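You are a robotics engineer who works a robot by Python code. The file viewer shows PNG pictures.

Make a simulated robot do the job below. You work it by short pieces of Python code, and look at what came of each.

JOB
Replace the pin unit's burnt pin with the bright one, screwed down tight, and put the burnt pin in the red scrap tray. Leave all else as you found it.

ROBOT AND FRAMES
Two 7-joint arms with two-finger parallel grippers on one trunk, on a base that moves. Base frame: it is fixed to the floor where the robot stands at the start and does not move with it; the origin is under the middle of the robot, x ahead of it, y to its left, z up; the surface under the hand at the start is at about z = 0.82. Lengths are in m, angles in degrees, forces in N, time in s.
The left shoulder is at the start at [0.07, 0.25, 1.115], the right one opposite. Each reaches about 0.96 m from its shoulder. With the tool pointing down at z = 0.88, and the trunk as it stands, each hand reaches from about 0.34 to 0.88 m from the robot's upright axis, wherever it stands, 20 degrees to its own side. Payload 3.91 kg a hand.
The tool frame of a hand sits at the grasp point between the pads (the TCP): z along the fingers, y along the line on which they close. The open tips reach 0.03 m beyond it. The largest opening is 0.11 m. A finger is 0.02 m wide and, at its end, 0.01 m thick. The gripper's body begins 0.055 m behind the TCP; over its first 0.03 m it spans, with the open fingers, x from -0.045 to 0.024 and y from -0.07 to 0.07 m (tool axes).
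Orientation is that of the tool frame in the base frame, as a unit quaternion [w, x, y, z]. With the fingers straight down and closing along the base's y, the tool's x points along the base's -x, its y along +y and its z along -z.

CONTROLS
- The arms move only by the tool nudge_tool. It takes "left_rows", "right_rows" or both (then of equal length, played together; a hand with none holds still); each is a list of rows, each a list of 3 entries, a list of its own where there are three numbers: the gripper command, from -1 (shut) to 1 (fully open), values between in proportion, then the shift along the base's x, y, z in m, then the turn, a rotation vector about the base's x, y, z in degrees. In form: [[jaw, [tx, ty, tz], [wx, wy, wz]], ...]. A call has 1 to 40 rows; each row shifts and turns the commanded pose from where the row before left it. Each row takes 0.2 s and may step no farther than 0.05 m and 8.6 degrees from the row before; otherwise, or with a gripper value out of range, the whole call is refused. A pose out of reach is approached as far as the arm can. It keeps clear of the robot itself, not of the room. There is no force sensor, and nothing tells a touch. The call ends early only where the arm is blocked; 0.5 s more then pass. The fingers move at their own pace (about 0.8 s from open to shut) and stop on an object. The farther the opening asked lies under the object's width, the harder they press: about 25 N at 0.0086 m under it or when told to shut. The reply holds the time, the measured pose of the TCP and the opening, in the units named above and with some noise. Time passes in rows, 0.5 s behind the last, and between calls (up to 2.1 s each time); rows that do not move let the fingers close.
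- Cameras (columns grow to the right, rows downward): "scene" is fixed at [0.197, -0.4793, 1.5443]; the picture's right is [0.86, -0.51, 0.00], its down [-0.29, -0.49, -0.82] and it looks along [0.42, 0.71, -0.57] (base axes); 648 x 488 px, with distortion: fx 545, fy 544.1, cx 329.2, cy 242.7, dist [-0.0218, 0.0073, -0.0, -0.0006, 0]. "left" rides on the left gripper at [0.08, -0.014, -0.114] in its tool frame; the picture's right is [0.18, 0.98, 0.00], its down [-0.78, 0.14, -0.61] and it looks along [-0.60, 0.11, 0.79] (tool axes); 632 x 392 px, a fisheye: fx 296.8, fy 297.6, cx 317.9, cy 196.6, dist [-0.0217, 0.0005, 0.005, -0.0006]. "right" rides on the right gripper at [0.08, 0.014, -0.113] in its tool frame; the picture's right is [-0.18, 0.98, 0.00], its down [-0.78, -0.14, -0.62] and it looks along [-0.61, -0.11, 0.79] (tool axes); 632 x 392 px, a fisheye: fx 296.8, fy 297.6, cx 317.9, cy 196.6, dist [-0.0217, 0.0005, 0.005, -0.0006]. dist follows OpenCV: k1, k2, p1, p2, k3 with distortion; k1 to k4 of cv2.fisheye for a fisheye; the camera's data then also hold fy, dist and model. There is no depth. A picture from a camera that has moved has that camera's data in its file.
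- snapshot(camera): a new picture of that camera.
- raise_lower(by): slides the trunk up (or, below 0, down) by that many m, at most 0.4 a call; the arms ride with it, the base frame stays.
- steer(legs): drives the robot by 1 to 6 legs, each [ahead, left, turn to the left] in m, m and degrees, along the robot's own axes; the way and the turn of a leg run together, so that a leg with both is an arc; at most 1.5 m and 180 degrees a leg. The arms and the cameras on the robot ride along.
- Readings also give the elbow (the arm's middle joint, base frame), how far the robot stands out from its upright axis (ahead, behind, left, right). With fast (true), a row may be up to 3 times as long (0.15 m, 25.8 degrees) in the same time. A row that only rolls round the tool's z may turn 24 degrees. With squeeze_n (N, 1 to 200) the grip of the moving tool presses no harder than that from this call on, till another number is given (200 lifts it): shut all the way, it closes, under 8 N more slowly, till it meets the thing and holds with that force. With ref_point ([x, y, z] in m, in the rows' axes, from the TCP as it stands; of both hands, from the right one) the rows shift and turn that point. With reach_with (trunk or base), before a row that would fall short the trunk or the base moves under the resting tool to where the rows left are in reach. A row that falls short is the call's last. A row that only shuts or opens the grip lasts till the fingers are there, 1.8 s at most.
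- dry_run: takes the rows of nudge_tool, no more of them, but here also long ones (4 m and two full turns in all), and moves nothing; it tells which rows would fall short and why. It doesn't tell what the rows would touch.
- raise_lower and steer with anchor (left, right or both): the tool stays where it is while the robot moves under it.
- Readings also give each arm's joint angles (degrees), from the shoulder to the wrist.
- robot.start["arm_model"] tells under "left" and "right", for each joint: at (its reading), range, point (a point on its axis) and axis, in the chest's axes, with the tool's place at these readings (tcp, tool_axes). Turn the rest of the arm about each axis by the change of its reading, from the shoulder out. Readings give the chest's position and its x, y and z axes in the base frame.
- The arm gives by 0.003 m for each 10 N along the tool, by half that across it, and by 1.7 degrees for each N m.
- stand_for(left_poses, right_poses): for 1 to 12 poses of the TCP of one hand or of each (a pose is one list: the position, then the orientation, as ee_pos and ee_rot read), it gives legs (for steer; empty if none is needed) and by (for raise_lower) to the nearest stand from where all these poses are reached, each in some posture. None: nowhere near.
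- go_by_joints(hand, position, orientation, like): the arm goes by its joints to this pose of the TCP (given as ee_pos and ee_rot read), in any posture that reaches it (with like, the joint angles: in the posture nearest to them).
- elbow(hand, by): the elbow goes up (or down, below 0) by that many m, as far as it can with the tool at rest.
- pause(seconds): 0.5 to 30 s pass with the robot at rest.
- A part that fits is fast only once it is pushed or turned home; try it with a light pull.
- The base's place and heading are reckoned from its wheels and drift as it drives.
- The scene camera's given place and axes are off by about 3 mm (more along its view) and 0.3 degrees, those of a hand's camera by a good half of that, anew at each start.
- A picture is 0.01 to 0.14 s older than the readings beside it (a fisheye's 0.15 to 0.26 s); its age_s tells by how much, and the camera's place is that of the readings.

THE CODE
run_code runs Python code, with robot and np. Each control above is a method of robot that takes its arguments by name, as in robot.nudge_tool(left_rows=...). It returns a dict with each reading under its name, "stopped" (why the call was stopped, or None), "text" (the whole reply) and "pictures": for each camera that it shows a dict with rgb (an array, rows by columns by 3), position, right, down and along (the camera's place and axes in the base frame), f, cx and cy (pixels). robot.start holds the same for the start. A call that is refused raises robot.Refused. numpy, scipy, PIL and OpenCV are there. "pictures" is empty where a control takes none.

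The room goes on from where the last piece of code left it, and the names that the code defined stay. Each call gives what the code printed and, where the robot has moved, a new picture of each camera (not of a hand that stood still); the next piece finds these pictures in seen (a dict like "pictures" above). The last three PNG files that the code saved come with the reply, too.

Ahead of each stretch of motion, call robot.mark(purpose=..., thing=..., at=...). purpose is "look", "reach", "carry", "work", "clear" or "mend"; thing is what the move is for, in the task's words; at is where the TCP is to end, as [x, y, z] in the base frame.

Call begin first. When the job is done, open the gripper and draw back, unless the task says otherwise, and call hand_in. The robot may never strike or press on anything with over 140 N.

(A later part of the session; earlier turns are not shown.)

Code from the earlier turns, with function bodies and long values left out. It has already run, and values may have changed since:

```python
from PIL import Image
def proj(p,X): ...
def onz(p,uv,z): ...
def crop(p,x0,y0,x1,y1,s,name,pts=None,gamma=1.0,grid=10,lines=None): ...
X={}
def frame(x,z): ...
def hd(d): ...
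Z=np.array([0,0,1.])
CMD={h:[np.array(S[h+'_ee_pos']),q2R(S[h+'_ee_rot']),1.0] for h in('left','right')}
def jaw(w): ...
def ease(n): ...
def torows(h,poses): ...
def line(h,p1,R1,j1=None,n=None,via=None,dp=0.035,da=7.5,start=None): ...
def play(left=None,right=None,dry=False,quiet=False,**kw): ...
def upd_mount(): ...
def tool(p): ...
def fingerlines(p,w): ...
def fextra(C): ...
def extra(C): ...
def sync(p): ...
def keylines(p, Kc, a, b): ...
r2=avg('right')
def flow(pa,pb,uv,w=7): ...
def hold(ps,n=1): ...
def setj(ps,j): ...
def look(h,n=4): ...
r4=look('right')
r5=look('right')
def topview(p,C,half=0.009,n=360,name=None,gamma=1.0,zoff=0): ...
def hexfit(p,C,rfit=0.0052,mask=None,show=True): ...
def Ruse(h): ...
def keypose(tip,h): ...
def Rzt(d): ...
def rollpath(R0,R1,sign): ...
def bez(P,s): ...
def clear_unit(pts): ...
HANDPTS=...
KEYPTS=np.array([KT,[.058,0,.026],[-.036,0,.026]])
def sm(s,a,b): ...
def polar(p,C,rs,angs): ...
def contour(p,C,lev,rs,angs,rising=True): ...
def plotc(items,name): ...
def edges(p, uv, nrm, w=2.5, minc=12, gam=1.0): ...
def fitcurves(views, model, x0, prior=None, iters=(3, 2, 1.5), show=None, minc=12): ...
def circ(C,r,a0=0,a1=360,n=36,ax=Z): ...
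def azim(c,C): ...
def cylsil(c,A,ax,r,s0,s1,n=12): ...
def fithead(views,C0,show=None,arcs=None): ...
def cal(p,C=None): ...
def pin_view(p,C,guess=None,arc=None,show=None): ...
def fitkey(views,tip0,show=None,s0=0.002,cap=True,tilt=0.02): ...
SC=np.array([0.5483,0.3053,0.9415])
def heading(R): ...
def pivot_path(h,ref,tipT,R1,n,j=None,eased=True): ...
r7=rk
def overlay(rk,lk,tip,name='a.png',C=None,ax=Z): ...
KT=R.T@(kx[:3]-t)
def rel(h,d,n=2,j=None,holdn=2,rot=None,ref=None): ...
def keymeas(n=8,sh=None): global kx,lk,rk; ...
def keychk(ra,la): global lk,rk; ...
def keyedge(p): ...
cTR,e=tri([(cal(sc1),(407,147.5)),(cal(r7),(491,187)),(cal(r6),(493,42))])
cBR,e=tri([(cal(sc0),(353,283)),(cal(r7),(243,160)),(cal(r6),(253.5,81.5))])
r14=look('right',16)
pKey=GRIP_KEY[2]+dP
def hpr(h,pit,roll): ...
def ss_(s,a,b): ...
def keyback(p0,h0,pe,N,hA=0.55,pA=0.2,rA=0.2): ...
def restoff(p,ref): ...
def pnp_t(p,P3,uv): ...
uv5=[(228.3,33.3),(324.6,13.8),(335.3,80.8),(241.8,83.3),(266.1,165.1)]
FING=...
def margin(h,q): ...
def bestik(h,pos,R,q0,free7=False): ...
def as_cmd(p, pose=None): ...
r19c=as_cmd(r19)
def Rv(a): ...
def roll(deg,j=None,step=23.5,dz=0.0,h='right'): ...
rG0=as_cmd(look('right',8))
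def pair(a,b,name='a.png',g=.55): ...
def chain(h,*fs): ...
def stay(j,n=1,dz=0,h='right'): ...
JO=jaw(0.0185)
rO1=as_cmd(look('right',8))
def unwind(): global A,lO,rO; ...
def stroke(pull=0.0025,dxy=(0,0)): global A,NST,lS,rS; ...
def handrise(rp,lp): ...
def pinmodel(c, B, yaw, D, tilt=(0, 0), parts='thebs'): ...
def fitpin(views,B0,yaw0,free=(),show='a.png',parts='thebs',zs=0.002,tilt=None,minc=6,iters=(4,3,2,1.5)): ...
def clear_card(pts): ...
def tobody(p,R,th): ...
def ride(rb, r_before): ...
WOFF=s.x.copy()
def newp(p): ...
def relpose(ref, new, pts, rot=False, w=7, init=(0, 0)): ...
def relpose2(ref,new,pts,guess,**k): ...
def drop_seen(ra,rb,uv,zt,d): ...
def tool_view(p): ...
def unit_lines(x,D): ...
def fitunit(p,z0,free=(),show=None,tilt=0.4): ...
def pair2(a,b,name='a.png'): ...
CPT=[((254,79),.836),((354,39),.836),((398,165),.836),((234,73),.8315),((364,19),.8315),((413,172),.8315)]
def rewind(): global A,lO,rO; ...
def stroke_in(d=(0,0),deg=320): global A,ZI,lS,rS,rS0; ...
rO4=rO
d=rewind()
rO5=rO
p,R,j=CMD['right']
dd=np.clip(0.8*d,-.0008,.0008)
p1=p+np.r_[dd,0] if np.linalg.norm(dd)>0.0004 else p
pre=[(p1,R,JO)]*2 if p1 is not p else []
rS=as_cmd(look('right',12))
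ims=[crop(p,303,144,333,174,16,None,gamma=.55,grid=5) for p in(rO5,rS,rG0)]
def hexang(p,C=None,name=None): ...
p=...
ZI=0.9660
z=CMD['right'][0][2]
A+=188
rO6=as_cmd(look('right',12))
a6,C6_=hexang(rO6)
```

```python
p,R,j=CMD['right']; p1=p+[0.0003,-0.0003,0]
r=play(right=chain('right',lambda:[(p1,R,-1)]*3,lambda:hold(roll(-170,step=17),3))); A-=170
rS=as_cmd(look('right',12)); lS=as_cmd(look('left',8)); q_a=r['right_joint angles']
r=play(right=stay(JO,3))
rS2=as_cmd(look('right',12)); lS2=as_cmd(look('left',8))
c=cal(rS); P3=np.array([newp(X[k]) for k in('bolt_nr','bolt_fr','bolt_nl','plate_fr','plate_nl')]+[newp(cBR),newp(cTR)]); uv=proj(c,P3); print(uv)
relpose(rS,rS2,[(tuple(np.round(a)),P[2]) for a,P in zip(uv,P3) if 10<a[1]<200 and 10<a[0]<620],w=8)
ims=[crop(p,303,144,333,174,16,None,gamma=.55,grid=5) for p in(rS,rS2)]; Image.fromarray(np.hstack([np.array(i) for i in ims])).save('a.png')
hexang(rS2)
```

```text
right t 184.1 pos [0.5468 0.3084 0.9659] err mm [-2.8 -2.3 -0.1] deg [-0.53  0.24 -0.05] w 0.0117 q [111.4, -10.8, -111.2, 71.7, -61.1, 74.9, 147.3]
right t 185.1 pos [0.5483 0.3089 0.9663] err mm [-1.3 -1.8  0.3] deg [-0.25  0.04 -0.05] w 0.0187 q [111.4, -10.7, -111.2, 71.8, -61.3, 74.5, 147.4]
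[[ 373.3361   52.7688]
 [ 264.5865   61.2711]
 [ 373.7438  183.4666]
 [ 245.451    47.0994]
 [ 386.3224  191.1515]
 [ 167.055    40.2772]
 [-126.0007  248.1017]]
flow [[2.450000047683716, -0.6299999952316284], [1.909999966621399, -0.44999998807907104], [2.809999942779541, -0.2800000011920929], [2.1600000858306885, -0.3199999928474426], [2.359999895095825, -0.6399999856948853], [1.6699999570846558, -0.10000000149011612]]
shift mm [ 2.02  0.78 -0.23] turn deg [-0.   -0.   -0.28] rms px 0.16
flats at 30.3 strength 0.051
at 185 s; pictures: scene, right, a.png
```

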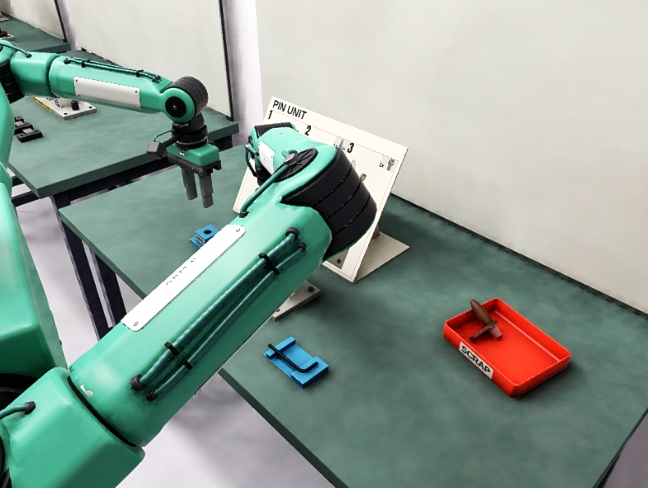

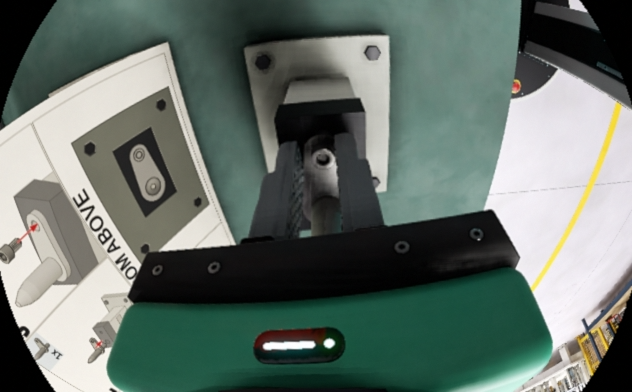

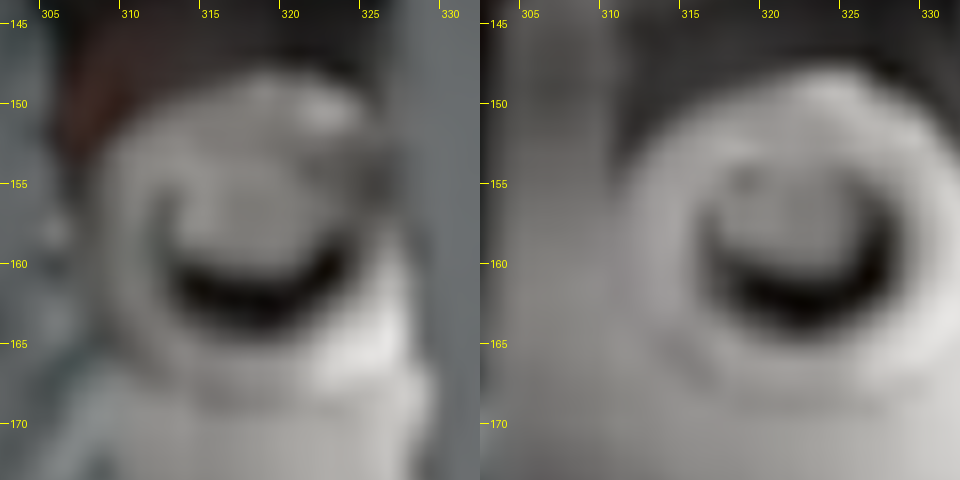

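```python
hexang(r19c,np.array([0.549,0.3047,0.9415]))
p0=CMD['right'][0]; pM=np.array([0.531,0.25,1.012]); print(A%360)
A0=A; A1=A+232
path=[(p0+[0,0,0.008],CMD['right'][1],JO)]+[(bez([p0+[0,0,0.008],p0+[0,-0.005,0.045],pM],s),Rv(A0+(A1-A0)*s),JO) for s in ease(13)]
rw=torows('right',path); print(max(np.linalg.norm(a[1]) for a in rw),max(np.linalg.norm(a[2]) for a in rw))
print([round(clear_unit(np.vstack([HANDPTS,FING])@R.T+p-WOFF[:3])*1000) for p,R,_ in path])
d=play(right=path,dry=True)
if 'every row' in d['text']:
    robot.mark(purpose='reach',thing='hex key',at=[float(a) for a in newp(pKey)])
    r=play(right=hold(path,2),fast=True); A=A1
    rH=as_cmd(look('right',20)); lH=as_cmd(look('left',12))
    aH,CH_=hexang(rH,newp([0.549,0.3047,0.9415])); print(CH_)
    Image.fromarray(np.hstack([topview(r19c,np.array([0.549,0.3047,0.9415]),n=500),topview(rH,CH_,n=500)])).save('a.png')
    crop(lH,35,85,115,170,10,'b.png',gamma=.8)
```

```text
flats at 37.5 strength 0.006
288.6
0.009732194659615542 23.200000000000017
[7, 8, 11, 13, 8, 15, 16, 28, 38, 40, 42, 46, 49, 49]
every row is in reach
right t 188.4 pos [0.5295 0.2488 1.0117] err mm [-1.5 -1.2 -0.3] deg [0.15 0.21 0.29] w 0.0187 q [100.9, 1.7, -89.8, 84.5, -79.2, 91.3, -76.5]
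flats at 42.2 strength 0.061
[0.5492 0.3079 0.9415]
at 188 s; pictures: scene, right, a.png, b.png
```

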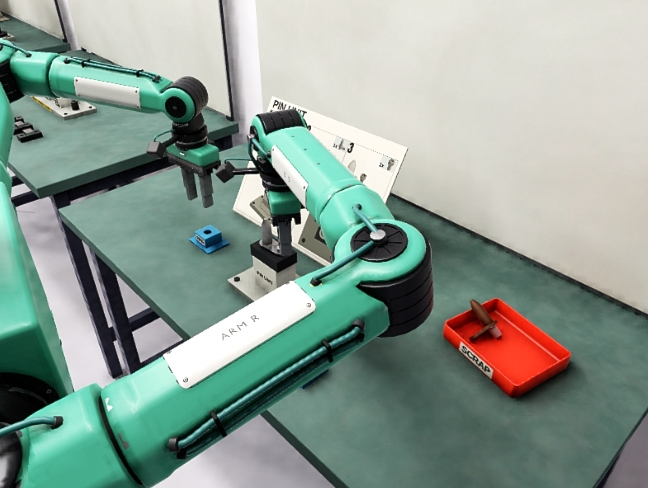

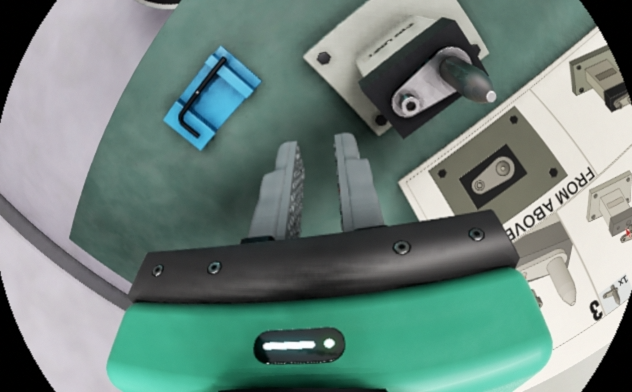

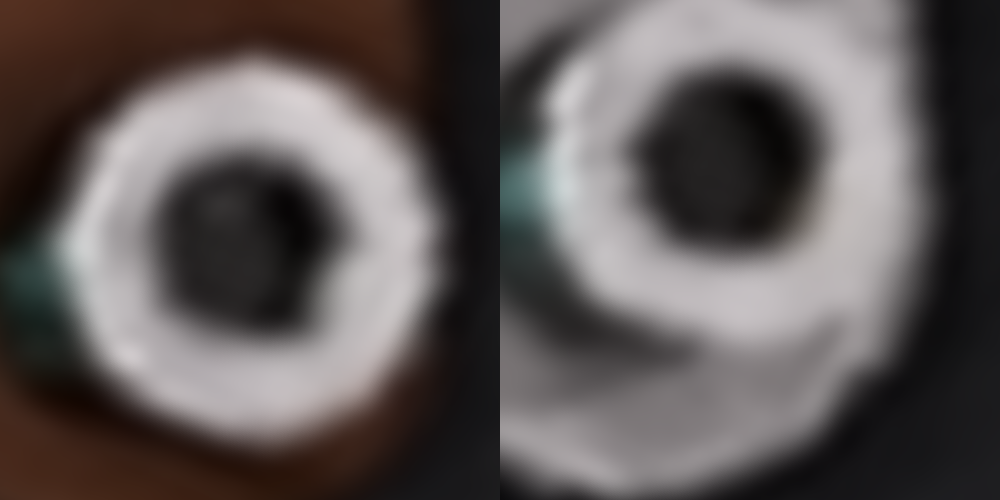

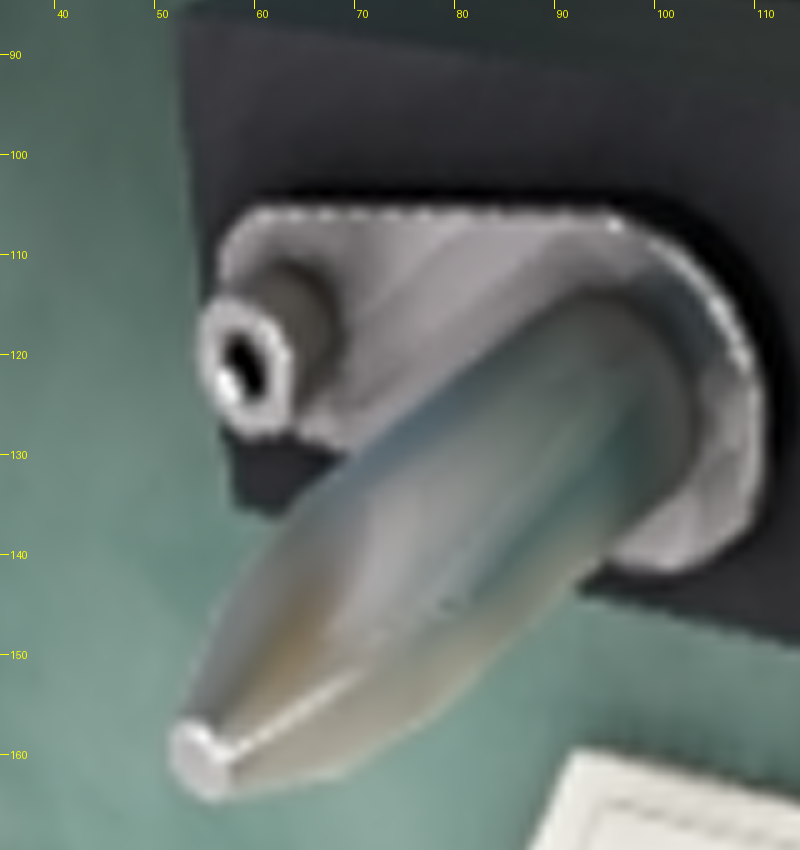

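```python
crop(rH,160,40,270,160,8,'b.png',gamma=.7)
# key, relative to the rest, in this picture and in the first one
def fitkeyflat(p,K0,yaw0,show='a.png',z=0.8345):
    def m(x,i,c):
        uu=hd(x[2]*1000); vv=hd(x[2]*1000-90); K=np.array([x[0],x[1],z])
        return cylsil(c,K,uu,x[3],0.016,0.046,14)+cylsil(c,K,uu,x[3],0.078,0.088,5)*(0 if p is None else 0)+cylsil(c,K,vv,x[4],0.014,0.03,8)
    x,e=fitcurves([p],m,np.r_[K0[:2],yaw0/1000,.003,.0032],lambda x:(x[3:]-[.003,.0032])/.0004,iters=(4,3,2,1.5),show=show,minc=5); print('corner',x[:2],'yaw',round(x[2]*1000,2),x[3:],round(e,2)); return x
c=cal(rH); a=onz(c,(222,59),.8345); b=onz(c,(183,105),.8345); s_=onz(c,(195,135),.8345); print(a,b,s_)
uu=(a-b)/np.linalg.norm(a-b); K0=b+uu*((s_-b)@uu); xk=fitkeyflat(rH,K0,np.degrees(np.arctan2(uu[1],uu[0])))
```

```text
[0.459  0.1812 0.8345] [0.4733 0.113  0.8345] [0.5099 0.1009 0.8345]
corner [0.4791 0.0947] yaw 104.4 [0.    0.003] 0.39
at 188 s; pictures: b.png, a.png
```

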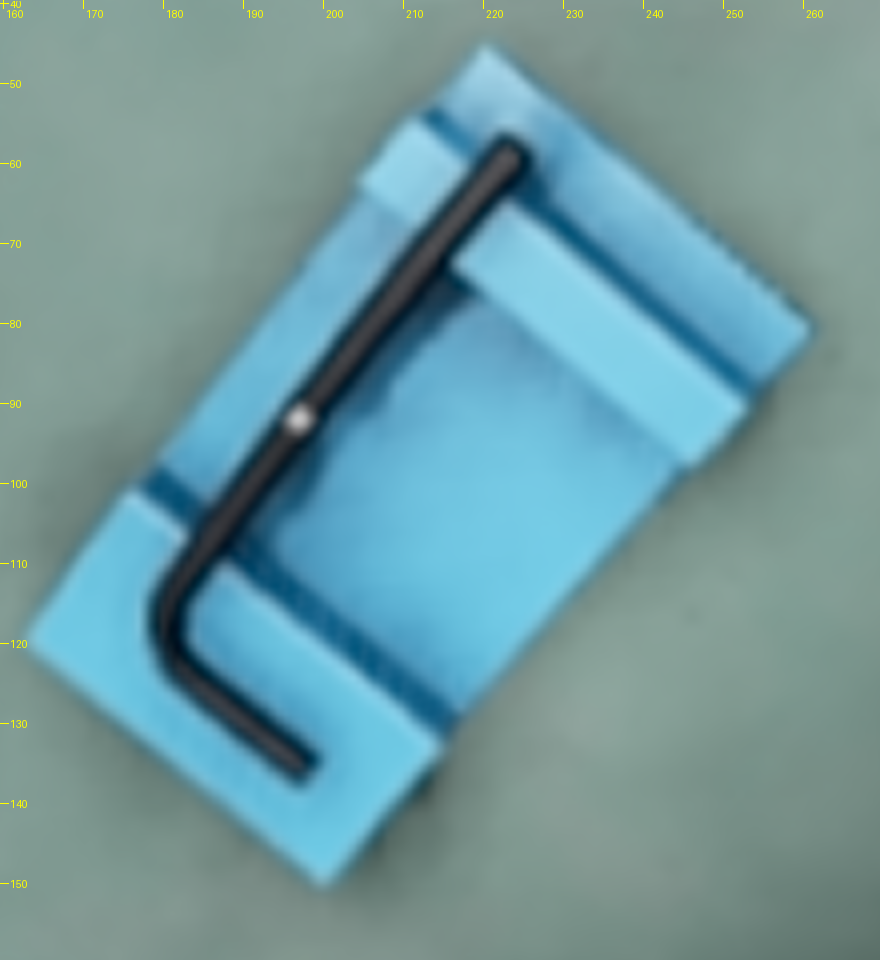

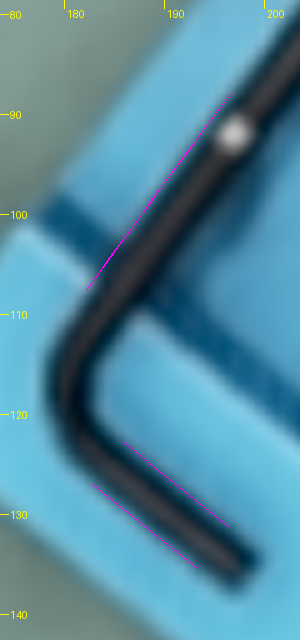

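```python
a=onz(c,(223.3,58.7),.8345); b=onz(c,(183.5,110),.8345); s_=onz(c,(197.7,135.8),.8345)
uu=(a-b)/np.linalg.norm(a-b); K0=b+uu*((s_-b)@uu); yk=np.degrees(np.arctan2(uu[1],uu[0])); print(a,b,s_,K0,yk)
u=hd(yk); v=hd(yk-90); Rp2=frame(-u,0.5*v-np.sqrt(.75)*Z); G2=K0+0.058*u
pe=G2-0.040*Rp2[:,2]; p0,R0,_=CMD['right']
fR,ph=rollpath(R0,Rp2,-1); print(ph)
path=[(bez([p0,[0.48,0.17,1.02],pe-0.09*Rp2[:,2],pe],s),fR(sm(s,0,0.92)),jaw(0.012)) for s in ease(20)]
rw=torows('right',path); print(max(np.linalg.norm(a[1]) for a in rw),max(np.linalg.norm(a[2]) for a in rw))
print([round(clear_unit(np.vstack([HANDPTS,FING*[1,.8,1]])@R.T+p-WOFF[:3])*1000) for p,R,_ in path])
d=play(right=path,dry=True)
if 'every row' in d['text']:
    r=play(right=hold(path,2)); rK=as_cmd(look('right',8))
    a=crop(r2,225,0,385,235,4,None,gamma=.6); b=crop(rK,225,0,385,235,4,None,gamma=.6); Image.fromarray(np.hstack([np.array(a),np.array(b)])).save('a.png')
```

```text
[0.4595 0.1825 0.8345] [0.4782 0.1096 0.8345] [0.5125 0.1031 0.8345] [0.4819 0.0952 0.8345] 104.38738028179519
-123.78738028179522
0.015688096029375213 8.143552397001905
[52, 55, 62, 69, 76, 85, 94, 103, 112, 107, 97, 85, 74, 62, 49, 36, 23, 13, 7, 3]
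every row is in reach
right t 193.1 pos [0.4467 0.1448 0.8691] err mm [-1.4 -1.6 -0. ] deg [-0.07  0.35 -0.18] w 0.0119 q [99.6, 13.6, -112.0, 126.2, -124.7, 75.8, -161.8]
at 193 s; pictures: scene, right, a.png
```

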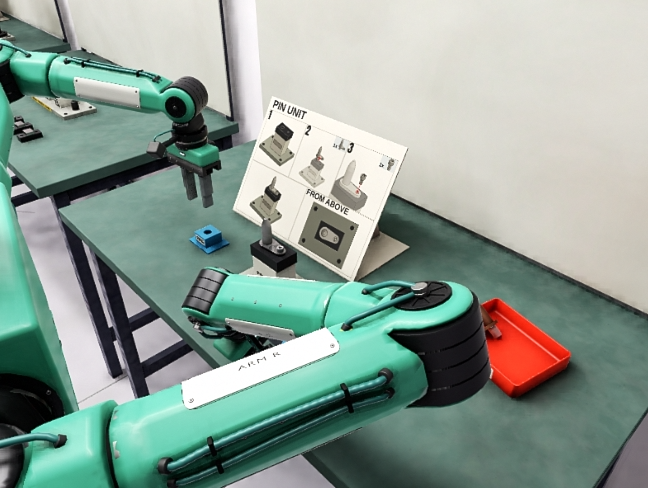

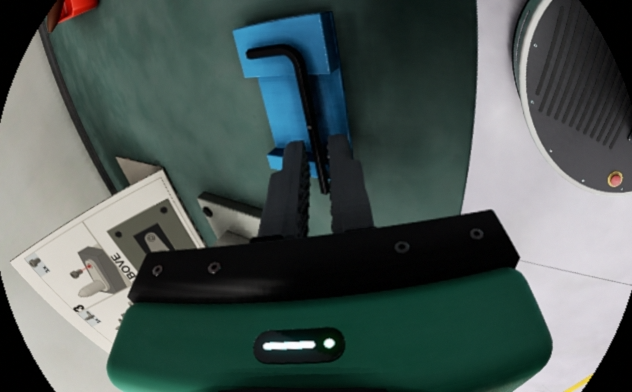

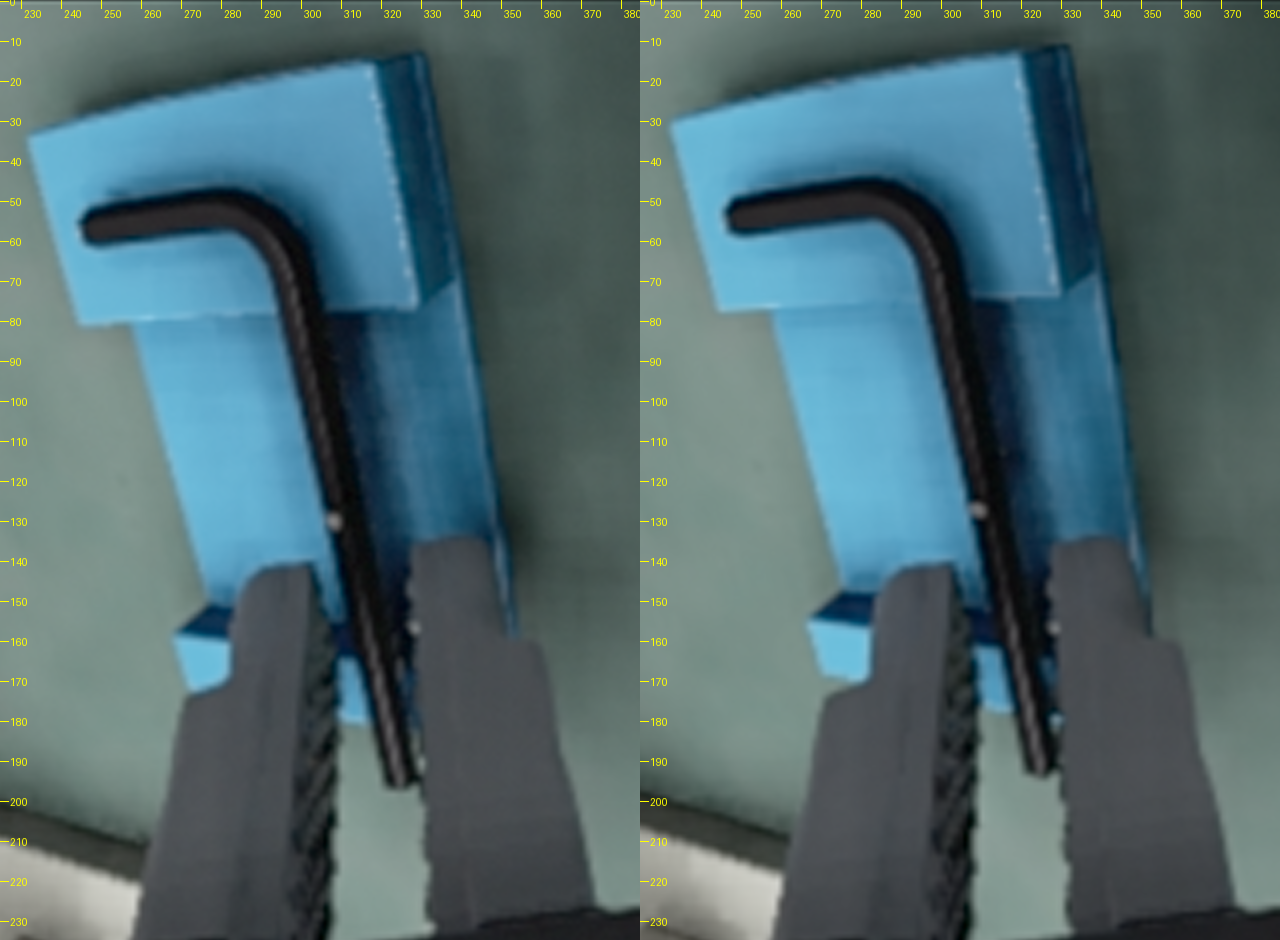

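```python
KP=[((231.3,33.6),.8315),((318.1,15.1),.8315),((329.1,77.1),.8315),((244.3,81.1),.8315),((267.8,158.1),.8315),((331,13),.82)]
KK=[((307.9,129.8),.8375),((247,56.5),.835),((325,194),.836),((293,54),.835)]
t2,R2=tool(r2)
print('now vs r2, rest'); da,ra=relpose(r2,rK,KP,w=6,init=(1,-3))
print('now vs r2, key'); db,rb_=relpose(r2,rK,KK,w=6,init=(1,-3))
print('r4 vs r2, rest'); dc,rc=relpose2(r2,r4,KP,np.array([0.0085,0.003,-0.0095]),w=6)
print('r5 vs r2, rest'); dd,rd=relpose2(r2,r5,KP,np.array([0.0085,0.003,-0.0095]),w=6)
print('in tool: now(rest)',R2.T@da*1000,'now(key)',R2.T@db*1000,'grip',R2.T@dc*1000,R2.T@dd*1000)
```

```text
now vs r2, rest
flow [[0.47999998927116394, -3.759999990463257], [1.3899999856948853, -2.119999885559082], [0.2199999988079071, -2.640000104904175], [-0.44999998807907104, -3.25], [-1.5099999904632568, -3.869999885559082], [0.8899999856948853, -1.7799999713897705]]
shift mm [-1.4   0.52  1.06] turn deg [0.   0.   1.14] rms px 0.22
now vs r2, key
flow [[1.0199999809265137, -2.75], [1.309999942779541, -2.6700000762939453], [0.3199999928474426, -3.359999895095825], [2.1600000858306885, -2.109999895095825]]
shift mm [-0.74  0.26  2.25] turn deg [0.   0.   0.56] rms px 0.29
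r4 vs r2, rest
flow [[-4.360000133514404, -1.2699999809265137], [4.960000038146973, -1.8799999952316284], [5.059999942779541, 4.71999979019165], [-4.0, 2.7200000286102295], [-2.509999990463257, 7.809999942779541], [5.639999866485596, -4.019999980926514]]
shift mm [  7.78   3.01 -11.67] turn deg [-0.   0.   0.9] rms px 0.61
r5 vs r2, rest
flow [[-3.309999942779541, -1.409999966621399], [6.78000020980835, -1.9600000381469727], [6.570000171661377, 4.360000133514404], [-3.0, 2.4200000762939453], [-1.6200000047683716, 7.840000152587891], [7.420000076293945, -2.4000000953674316]]
shift mm [  8.5    3.2  -11.57] turn deg [-0.    0.    0.96] rms px 0.28
in tool: now(rest) [-0.8102  0.5449 -1.5512] now(key) [-0.4126 -0.5619 -2.2817] grip [-1.2375 -1.2196 14.2373] [-1.2607 -1.9127 14.5324]
at 193 s; pictures: none, as the robot has not moved
```

```python
p0,R0,j0=CMD['right']
pa=p0+R0@np.array([-0.0012,-0.001,0.0138]); pb=pa+0.0022*R0[:,2]
path=line('right',pa,R0,n=3)+[(pa,R0,j0),(pb,R0,jaw(0.0085)),(pb,R0,jaw(0.0085)),(pb,R0,jaw(0.0085))]
r=play(right=path); rK2=as_cmd(look('right',8))
KP5=[(uv,.8315) for uv in uv5]
d_,r_=relpose(r5,rK2,KP5,w=6); print('against the first grip, in tool',tool(r5)[1].T@d_*1000)
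a=crop(r4,225,0,385,235,4,None,gamma=.5); b=crop(rK2,225,0,385,235,4,None,gamma=.5); Image.fromarray(np.hstack([np.array(a),np.array(b)])).save('a.png')
```

```text
right t 194.6 pos [0.4536 0.1474 0.8567] err mm [-2.8 -2.4  0.9] deg [-0.38 -0.04 -0.1 ] w 0.0093 q [98.4, 13.1, -113.1, 124.3, -126.0, 74.9, -162.4]
flow [[-2.7100000381469727, -1.2300000190734863], [-3.640000104904175, -0.9300000071525574], [-3.7300000190734863, -1.090000033378601], [-2.4000000953674316, 0.2199999988079071], [-2.569999933242798, -0.6600000262260437]]
shift mm [-1.57  0.34 -0.59] turn deg [-0.   -0.    0.06] rms px 0.38
against the first grip, in tool [-0.6961  1.5435 -0.202 ]
at 195 s; pictures: scene, right, a.png
```

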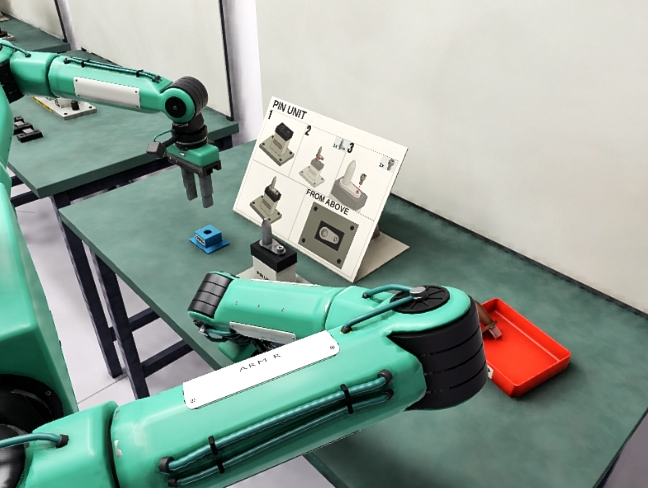

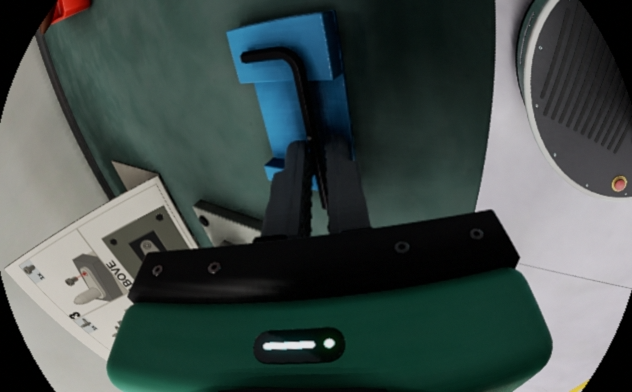

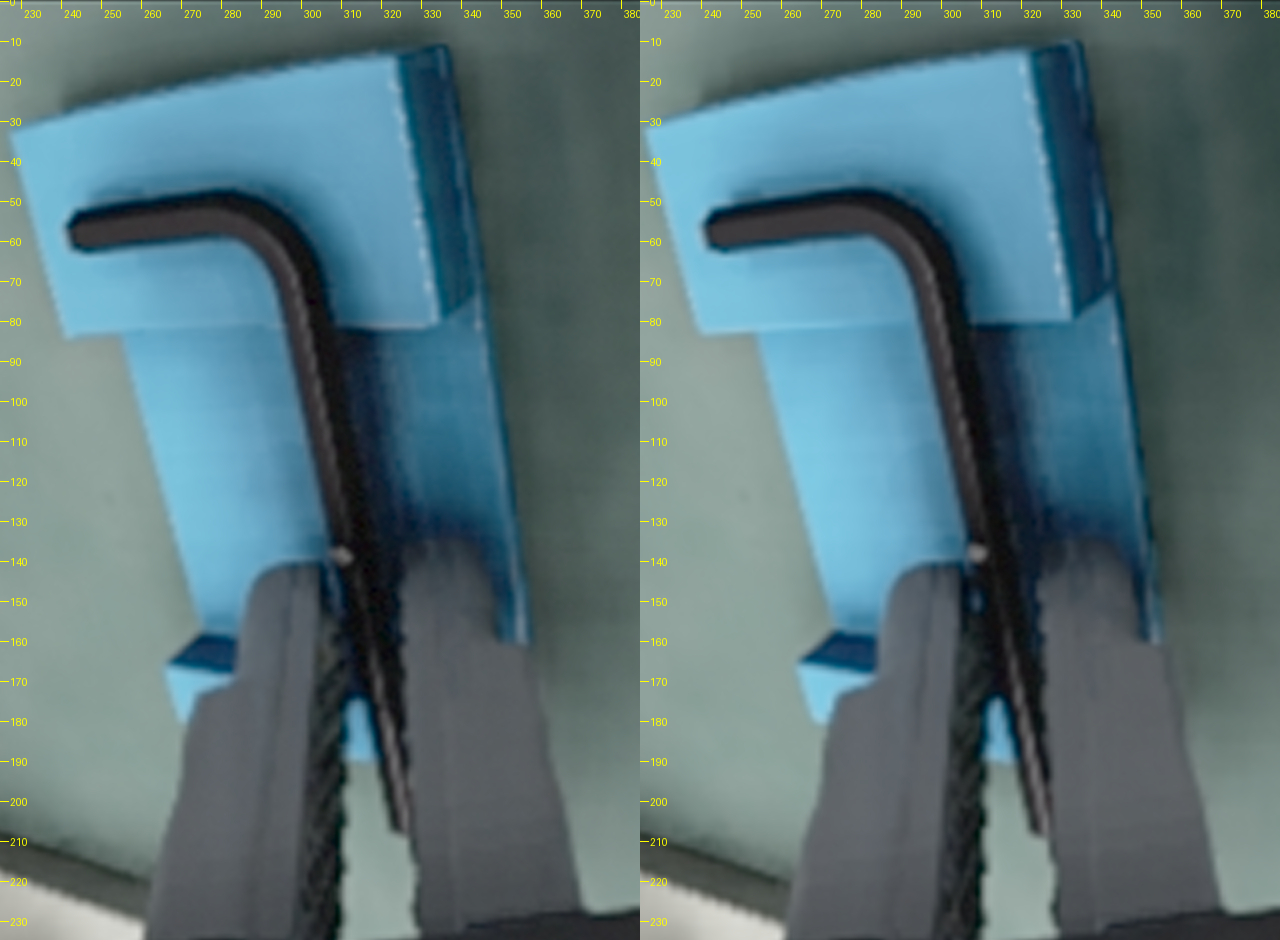

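```python
p0,R0,j0=CMD['right']; pa=p0+R0@np.array([0,-0.001,0.0007])
r=play(right=[(pa,R0,j0),(pa,R0,j0),(pa,R0,-1),(pa,R0,-1),(pa,R0,-1)])
rK3=as_cmd(look('right',8)); print(keyedge(rK3),keyedge(r5)); KEY2=dict(p=pa.copy(),R=R0.copy(),r=rK3)
SC2=np.array([0.548,0.3105,0.9415]); H0=45
p1,R1=keypose(SC2+[0,0,0.012],H0)
def keyout(p0,p1,h1,N):
    out=[]
    for s in ease(N):
        R=hpr(yk-90+(h1-(yk-90))*sm(s,0.3,1.0),60-30*sm(s,0.07,0.8),-180+180*sm(s,0.07,0.95))
        out.append((bez([p0,p0+[0,0,.13],[0.50,0.16,1.04],p1+[0,-0.03,0.04],p1],s),R,-1))
    return out
path=keyout(pa,p1,H0,28)
rw=torows('right',path); print(max(np.linalg.norm(a[1]) for a in rw),max(np.linalg.norm(a[2]) for a in rw))
print([round(clear_unit(np.vstack([HANDPTS,KEYPTS])@R.T+p-[0,.005,0])*1000) for p,R,_ in path])
d=play(right=path,dry=True)
```

```text
right t 196.0 pos [0.4572 0.1477 0.857 ] err mm [-0.4 -2.4  1.3] deg [-0.29  0.07 -0.17] w 0.0051 q [98.4, 13.1, -113.1, 124.0, -126.1, 74.6, -162.5]
[-1.35  0.04 -1.83  1.16 -1.21   nan -1.25] [-0.21  1.09 -0.9   1.09 -1.23  0.65 -0.99]
0.018033777582479323 8.345043486792889
[-4, 6, 21, 38, 54, 69, 78, 87, 94, 98, 102, 105, 104, 102, 98, 96, 83, 71, 61, 53, 40, 30, 23, 19, 17, 14, 11, 10]
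every row is in reach
at 196 s; pictures: scene, right
```

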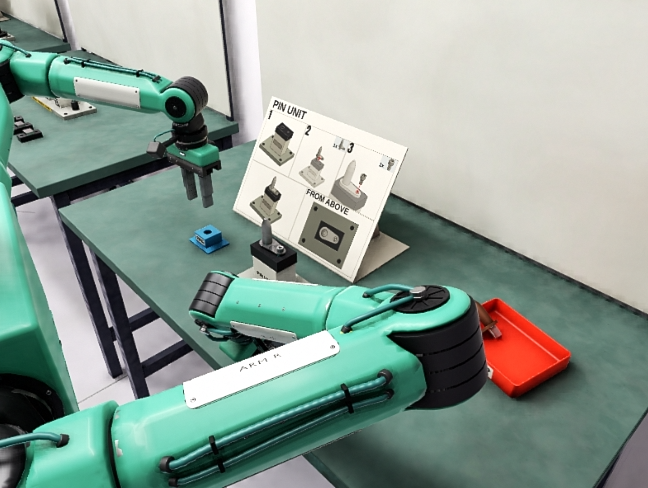

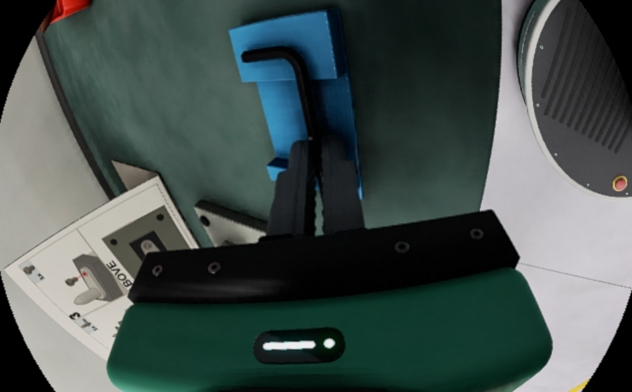

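```python
robot.mark(purpose='carry',thing='hex key to the screw',at=[float(a) for a in p1])
r=play(right=hold(path,2))
rk=as_cmd(look('right',20)); lk=as_cmd(look('left',16)); rT0,lT0=rk,lk
t,R,_=CMD['right']; tip=t+R@KT
a=crop(rk,205,30,285,90,11,None,gamma=.7,pts=proj(cal(rk),[tip,SC2])); b=crop(lk,20,100,80,155,12,None,gamma=.7,pts=proj(cal(lk),[tip,SC2]))
im=Image.new('RGB',(1605,660)); im.paste(a,(0,0)); im.paste(b,(885,0)); im.save('a.png')
```

```text
right t 202.1 pos [0.5718 0.2519 0.9979] err mm [-1.7 -2.4 -0.9] deg [ 0.04  0.06 -0.04] w 0.0051 q [66.8, 14.8, -69.0, 112.1, -149.3, 67.8, -43.1]
at 202 s; pictures: scene, right, a.png
```

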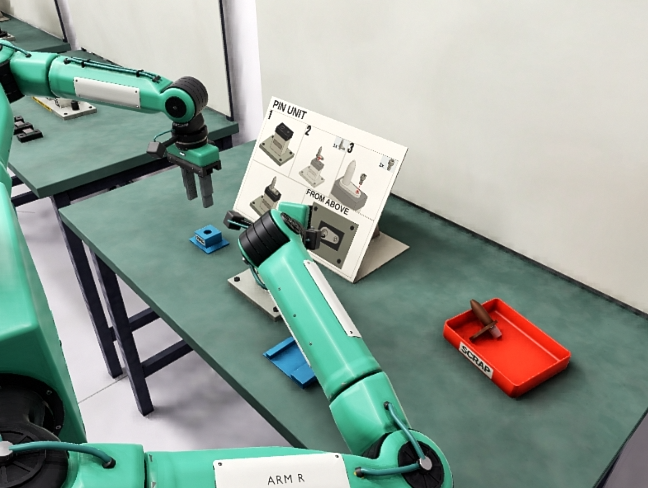

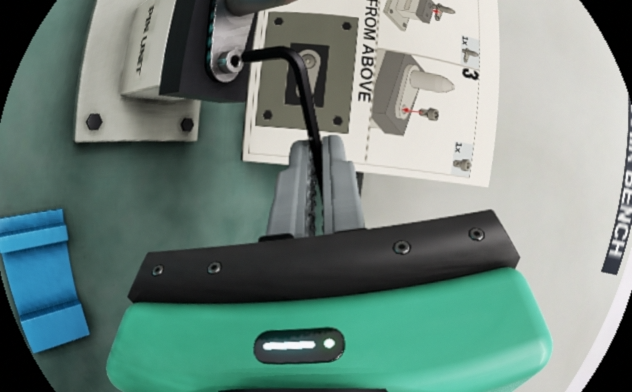

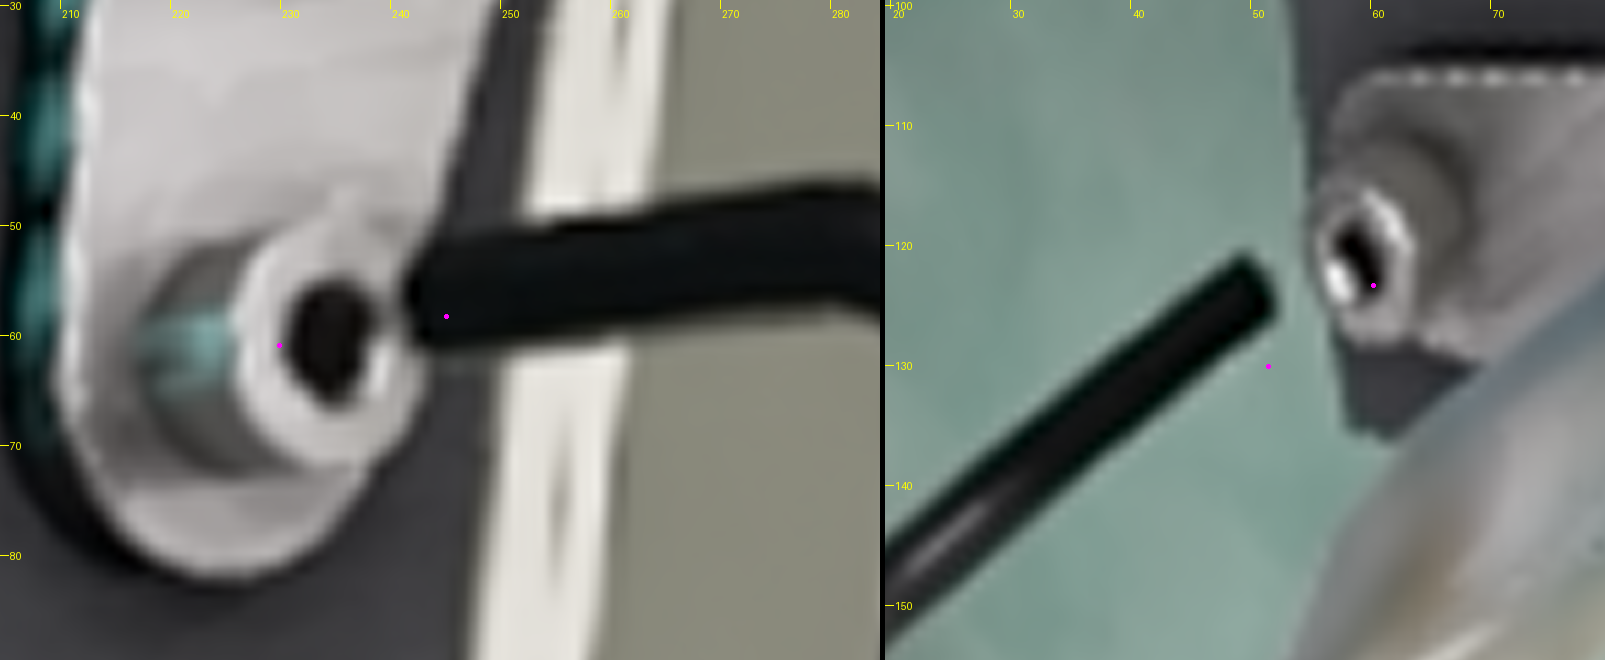

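```python
def pin_px(p,C,uv): p.pop('shift',None); p['shift']=np.array(uv)-proj(cal(p),C)[0]
def darkc(p,uv,w=8):
    g=p['rgb'].mean(2); x0,y0=int(round(uv[0]))-w,int(round(uv[1]))-w; a=g[y0:y0+2*w+1,x0:x0+2*w+1]; yy,xx=np.mgrid[y0:y0+2*w+1,x0:x0+2*w+1]
    m=((xx-uv[0])/5.6)**2+((yy-uv[1])/7.5)**2<1; ww=np.clip(np.percentile(a[m],85)*0.8-a,0,None)*m; return np.array([(ww*xx).sum(),(ww*yy).sum()])/ww.sum()
print('dark centre now',darkc(rT0,(234.5,60.7)),'r7',darkc(r7,(234,56.6)),'r7 head centre',proj(cal(r7),SC))
SC=SC2.copy()
pin_px(rT0,SC,(234.9,60.8)); pin_px(lT0,SC,(59.0,121.3))
kx,e=fitkey([rT0,lT0],tip+[-.002,-.001,0],'b.png'); print('tip-head',(kx[:3]-SC)*1000,'tilt',np.degrees(kx[3:5]*10),e)
plotc(((rT0,SC,'now'),(r7,np.array([0.5483,0.3053,0.9415]),'r7')),'a.png')
Image.fromarray(np.hstack([topview(rT0,SC,n=450),topview(r7,np.array([0.5483,0.3053,0.9415]),n=450),topview(lT0,SC,n=450)])).save('c.png')
```

```text
dark centre now [234.6288  60.3342] r7 [233.9966  56.3281] r7 head centre [[233.8292  56.4977]]
tip-head [-3.3597 -1.03   11.2152] tilt [ 0.0782 -0.0645] 0.24896591816612942
at 202 s; pictures: b.png, a.png, c.png
```

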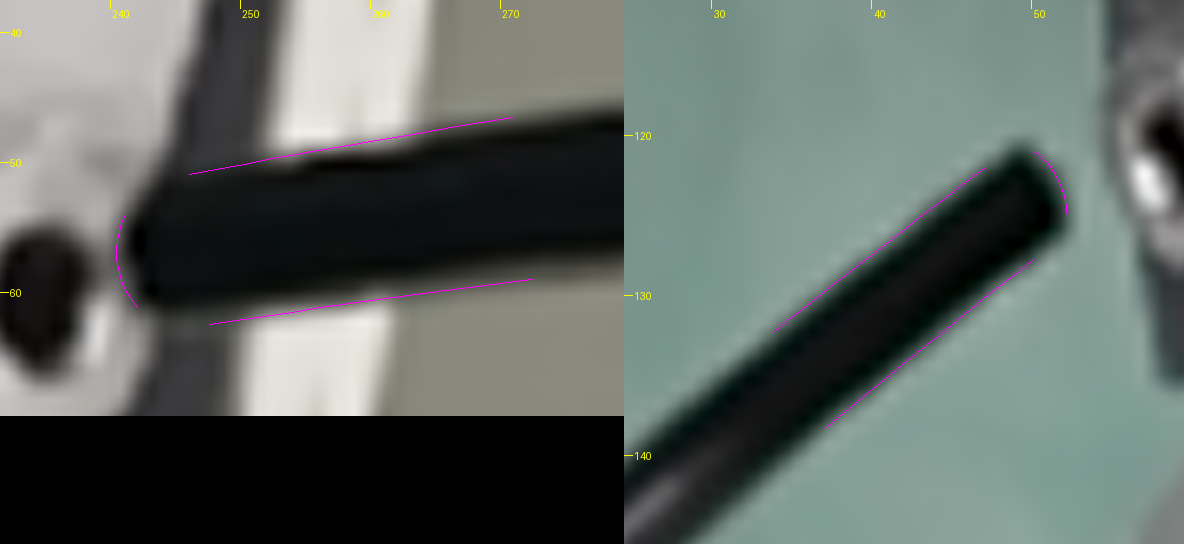

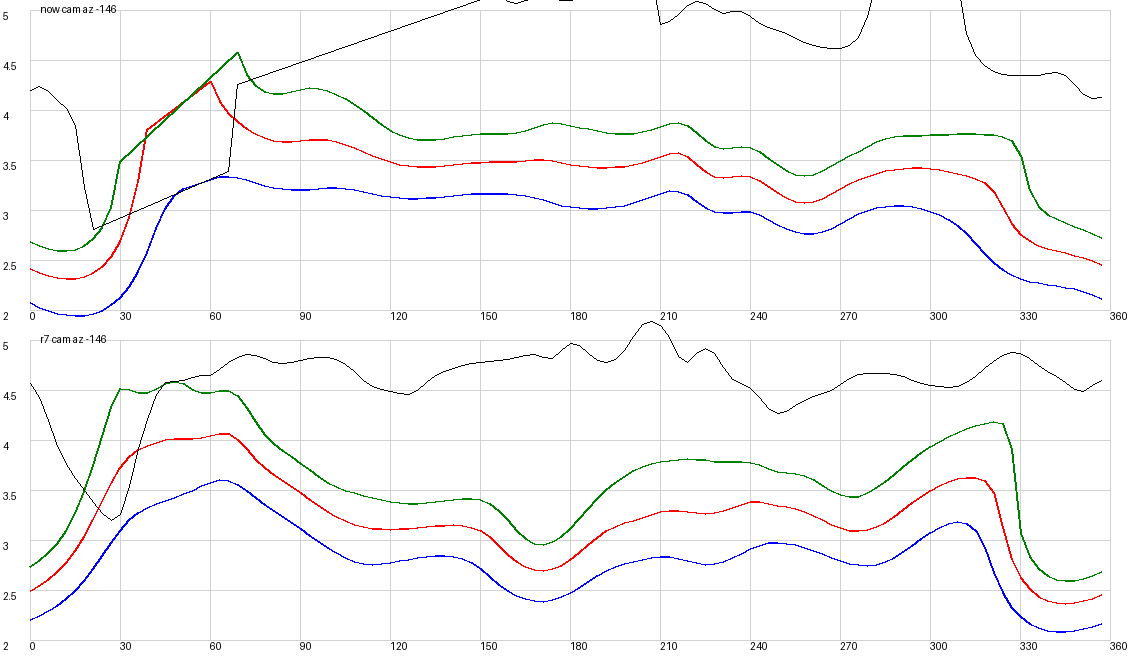

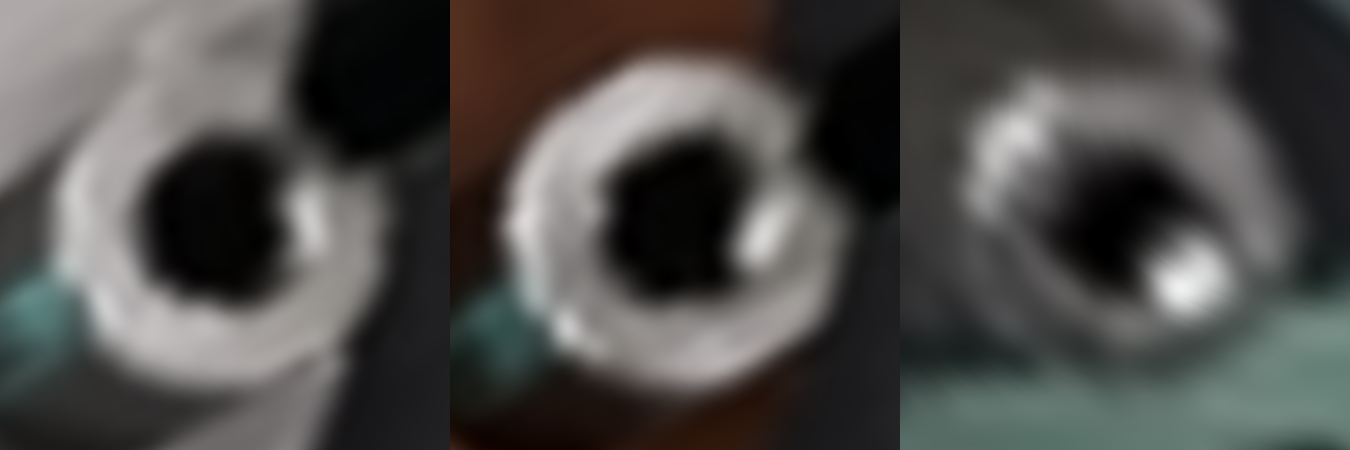

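```python
KT=np.array([0.0583,-0.0284,0.0416])
path=rel('right',[0.00336,0.00103,-0.0072],6,rot=[0,0,18],ref=KT)
robot.mark(purpose='reach',thing='screw, with the hex key',at=[float(a) for a in path[-1][0]-[0,0,.009]])
r=play(right=path)
rT1=as_cmd(look('right',16)); lT1=as_cmd(look('left',16)); lT1['shift']=lT0['shift']
print('left still',np.array(flow(lT0,lT1,(110,100),12))-(110,100))
a=crop(rT1,215,35,275,85,14,None,gamma=.7,grid=5); b=crop(lT1,30,105,75,145,16,None,gamma=.7,grid=5)
im=Image.new('RGB',(1570,700)); im.paste(a,(0,0)); im.paste(b,(845,0)); im.save('a.png')
```

```text
right t 203.8 pos [0.5905 0.2643 0.9911] err mm [-2.6 -1.8 -0.5] deg [-0.18 -0.04 -0.15] w 0.0051 q [69.9, 17.8, -70.4, 104.2, -127.9, 50.3, -66.0]
left still [-0.1299 -0.0779]
at 204 s; pictures: scene, right, a.png
```

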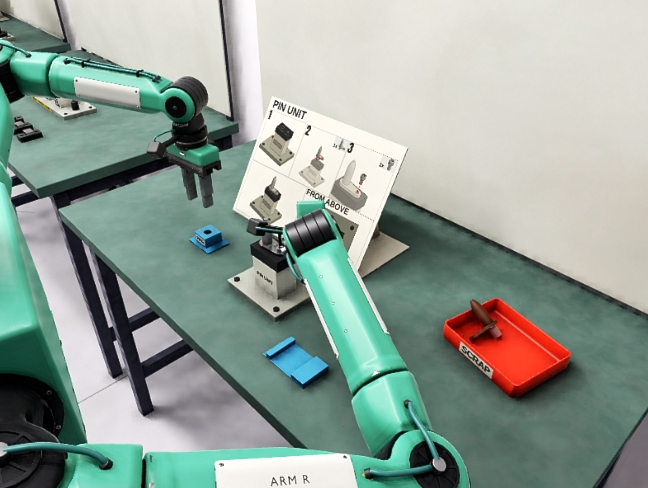

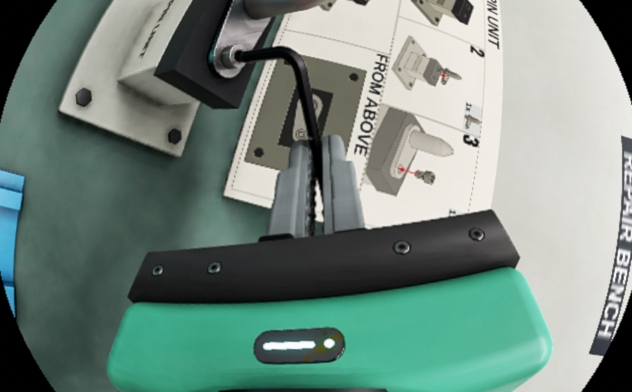

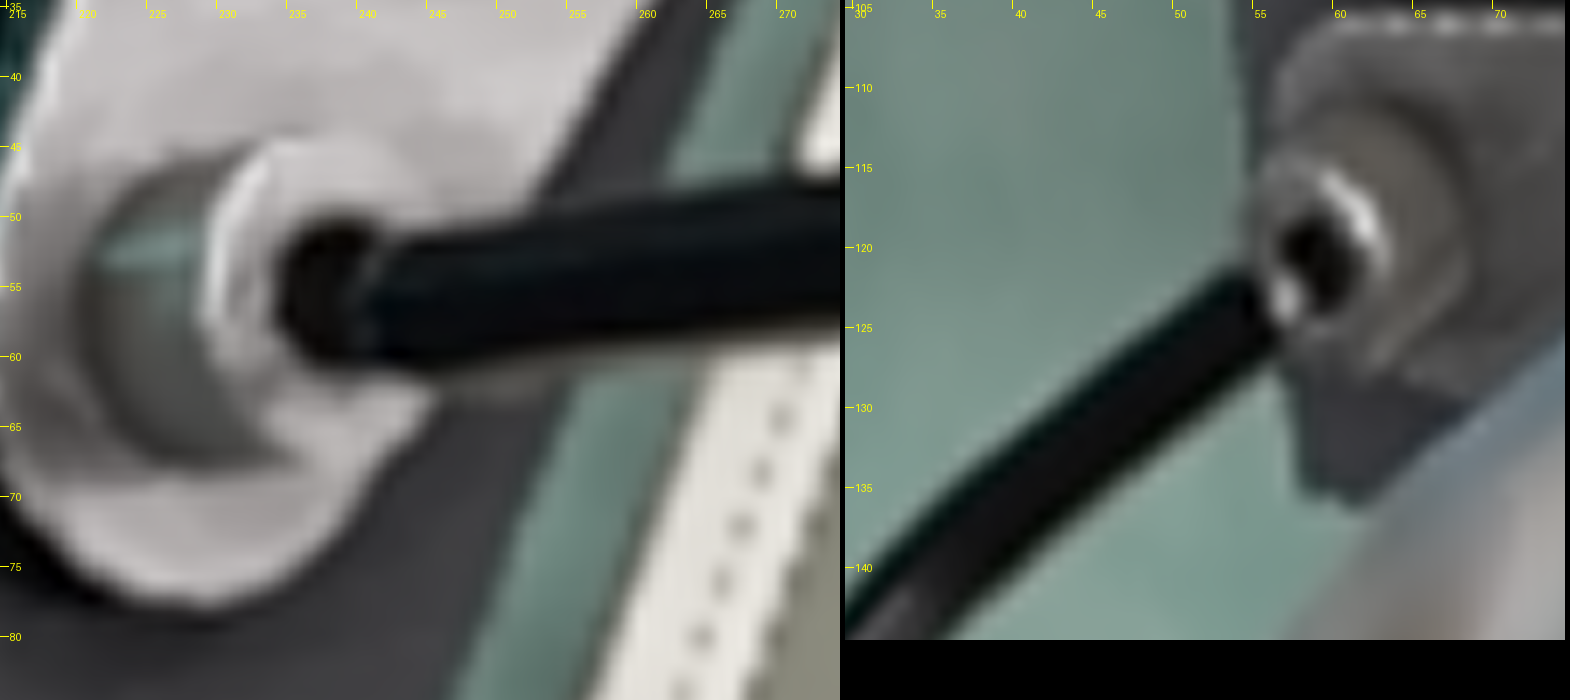

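```python
pin_px(rT1,SC,(238.6,55.5)); lT1['shift']=lT0['shift']+[-0.1,-0.05]
def keyaxis(rk,lk,tip):
    def m(x,i,c): return cylsil(c,np.array([x[0],x[1],tip[2]]),[x[2]*10,x[3]*10,1],x[4+i],0.007,0.019)
    k,e=fitcurves([rk,lk],m,np.r_[tip[:2],0,0,.0032,.0032],lambda x:np.r_[(x[4:6]-.0032)/.0003,x[2:4]/.0004],iters=(2,1.5,1.5))
    k=np.r_[k[:2],tip[2],k[2:]]; print('tip-head',(k[:3]-SC)*1000,'tilt',np.degrees(k[3:5]*10),round(e,2)); overlay(rk,lk,k[:3]); return k
kx=keyaxis(rT1,lT1,SC+[0,0,.004])
```

```text
tip-head [ 0.5579 -0.7661  4.    ] tilt [ 0.9509 -0.7166] 0.82
at 204 s; pictures: a.png
```

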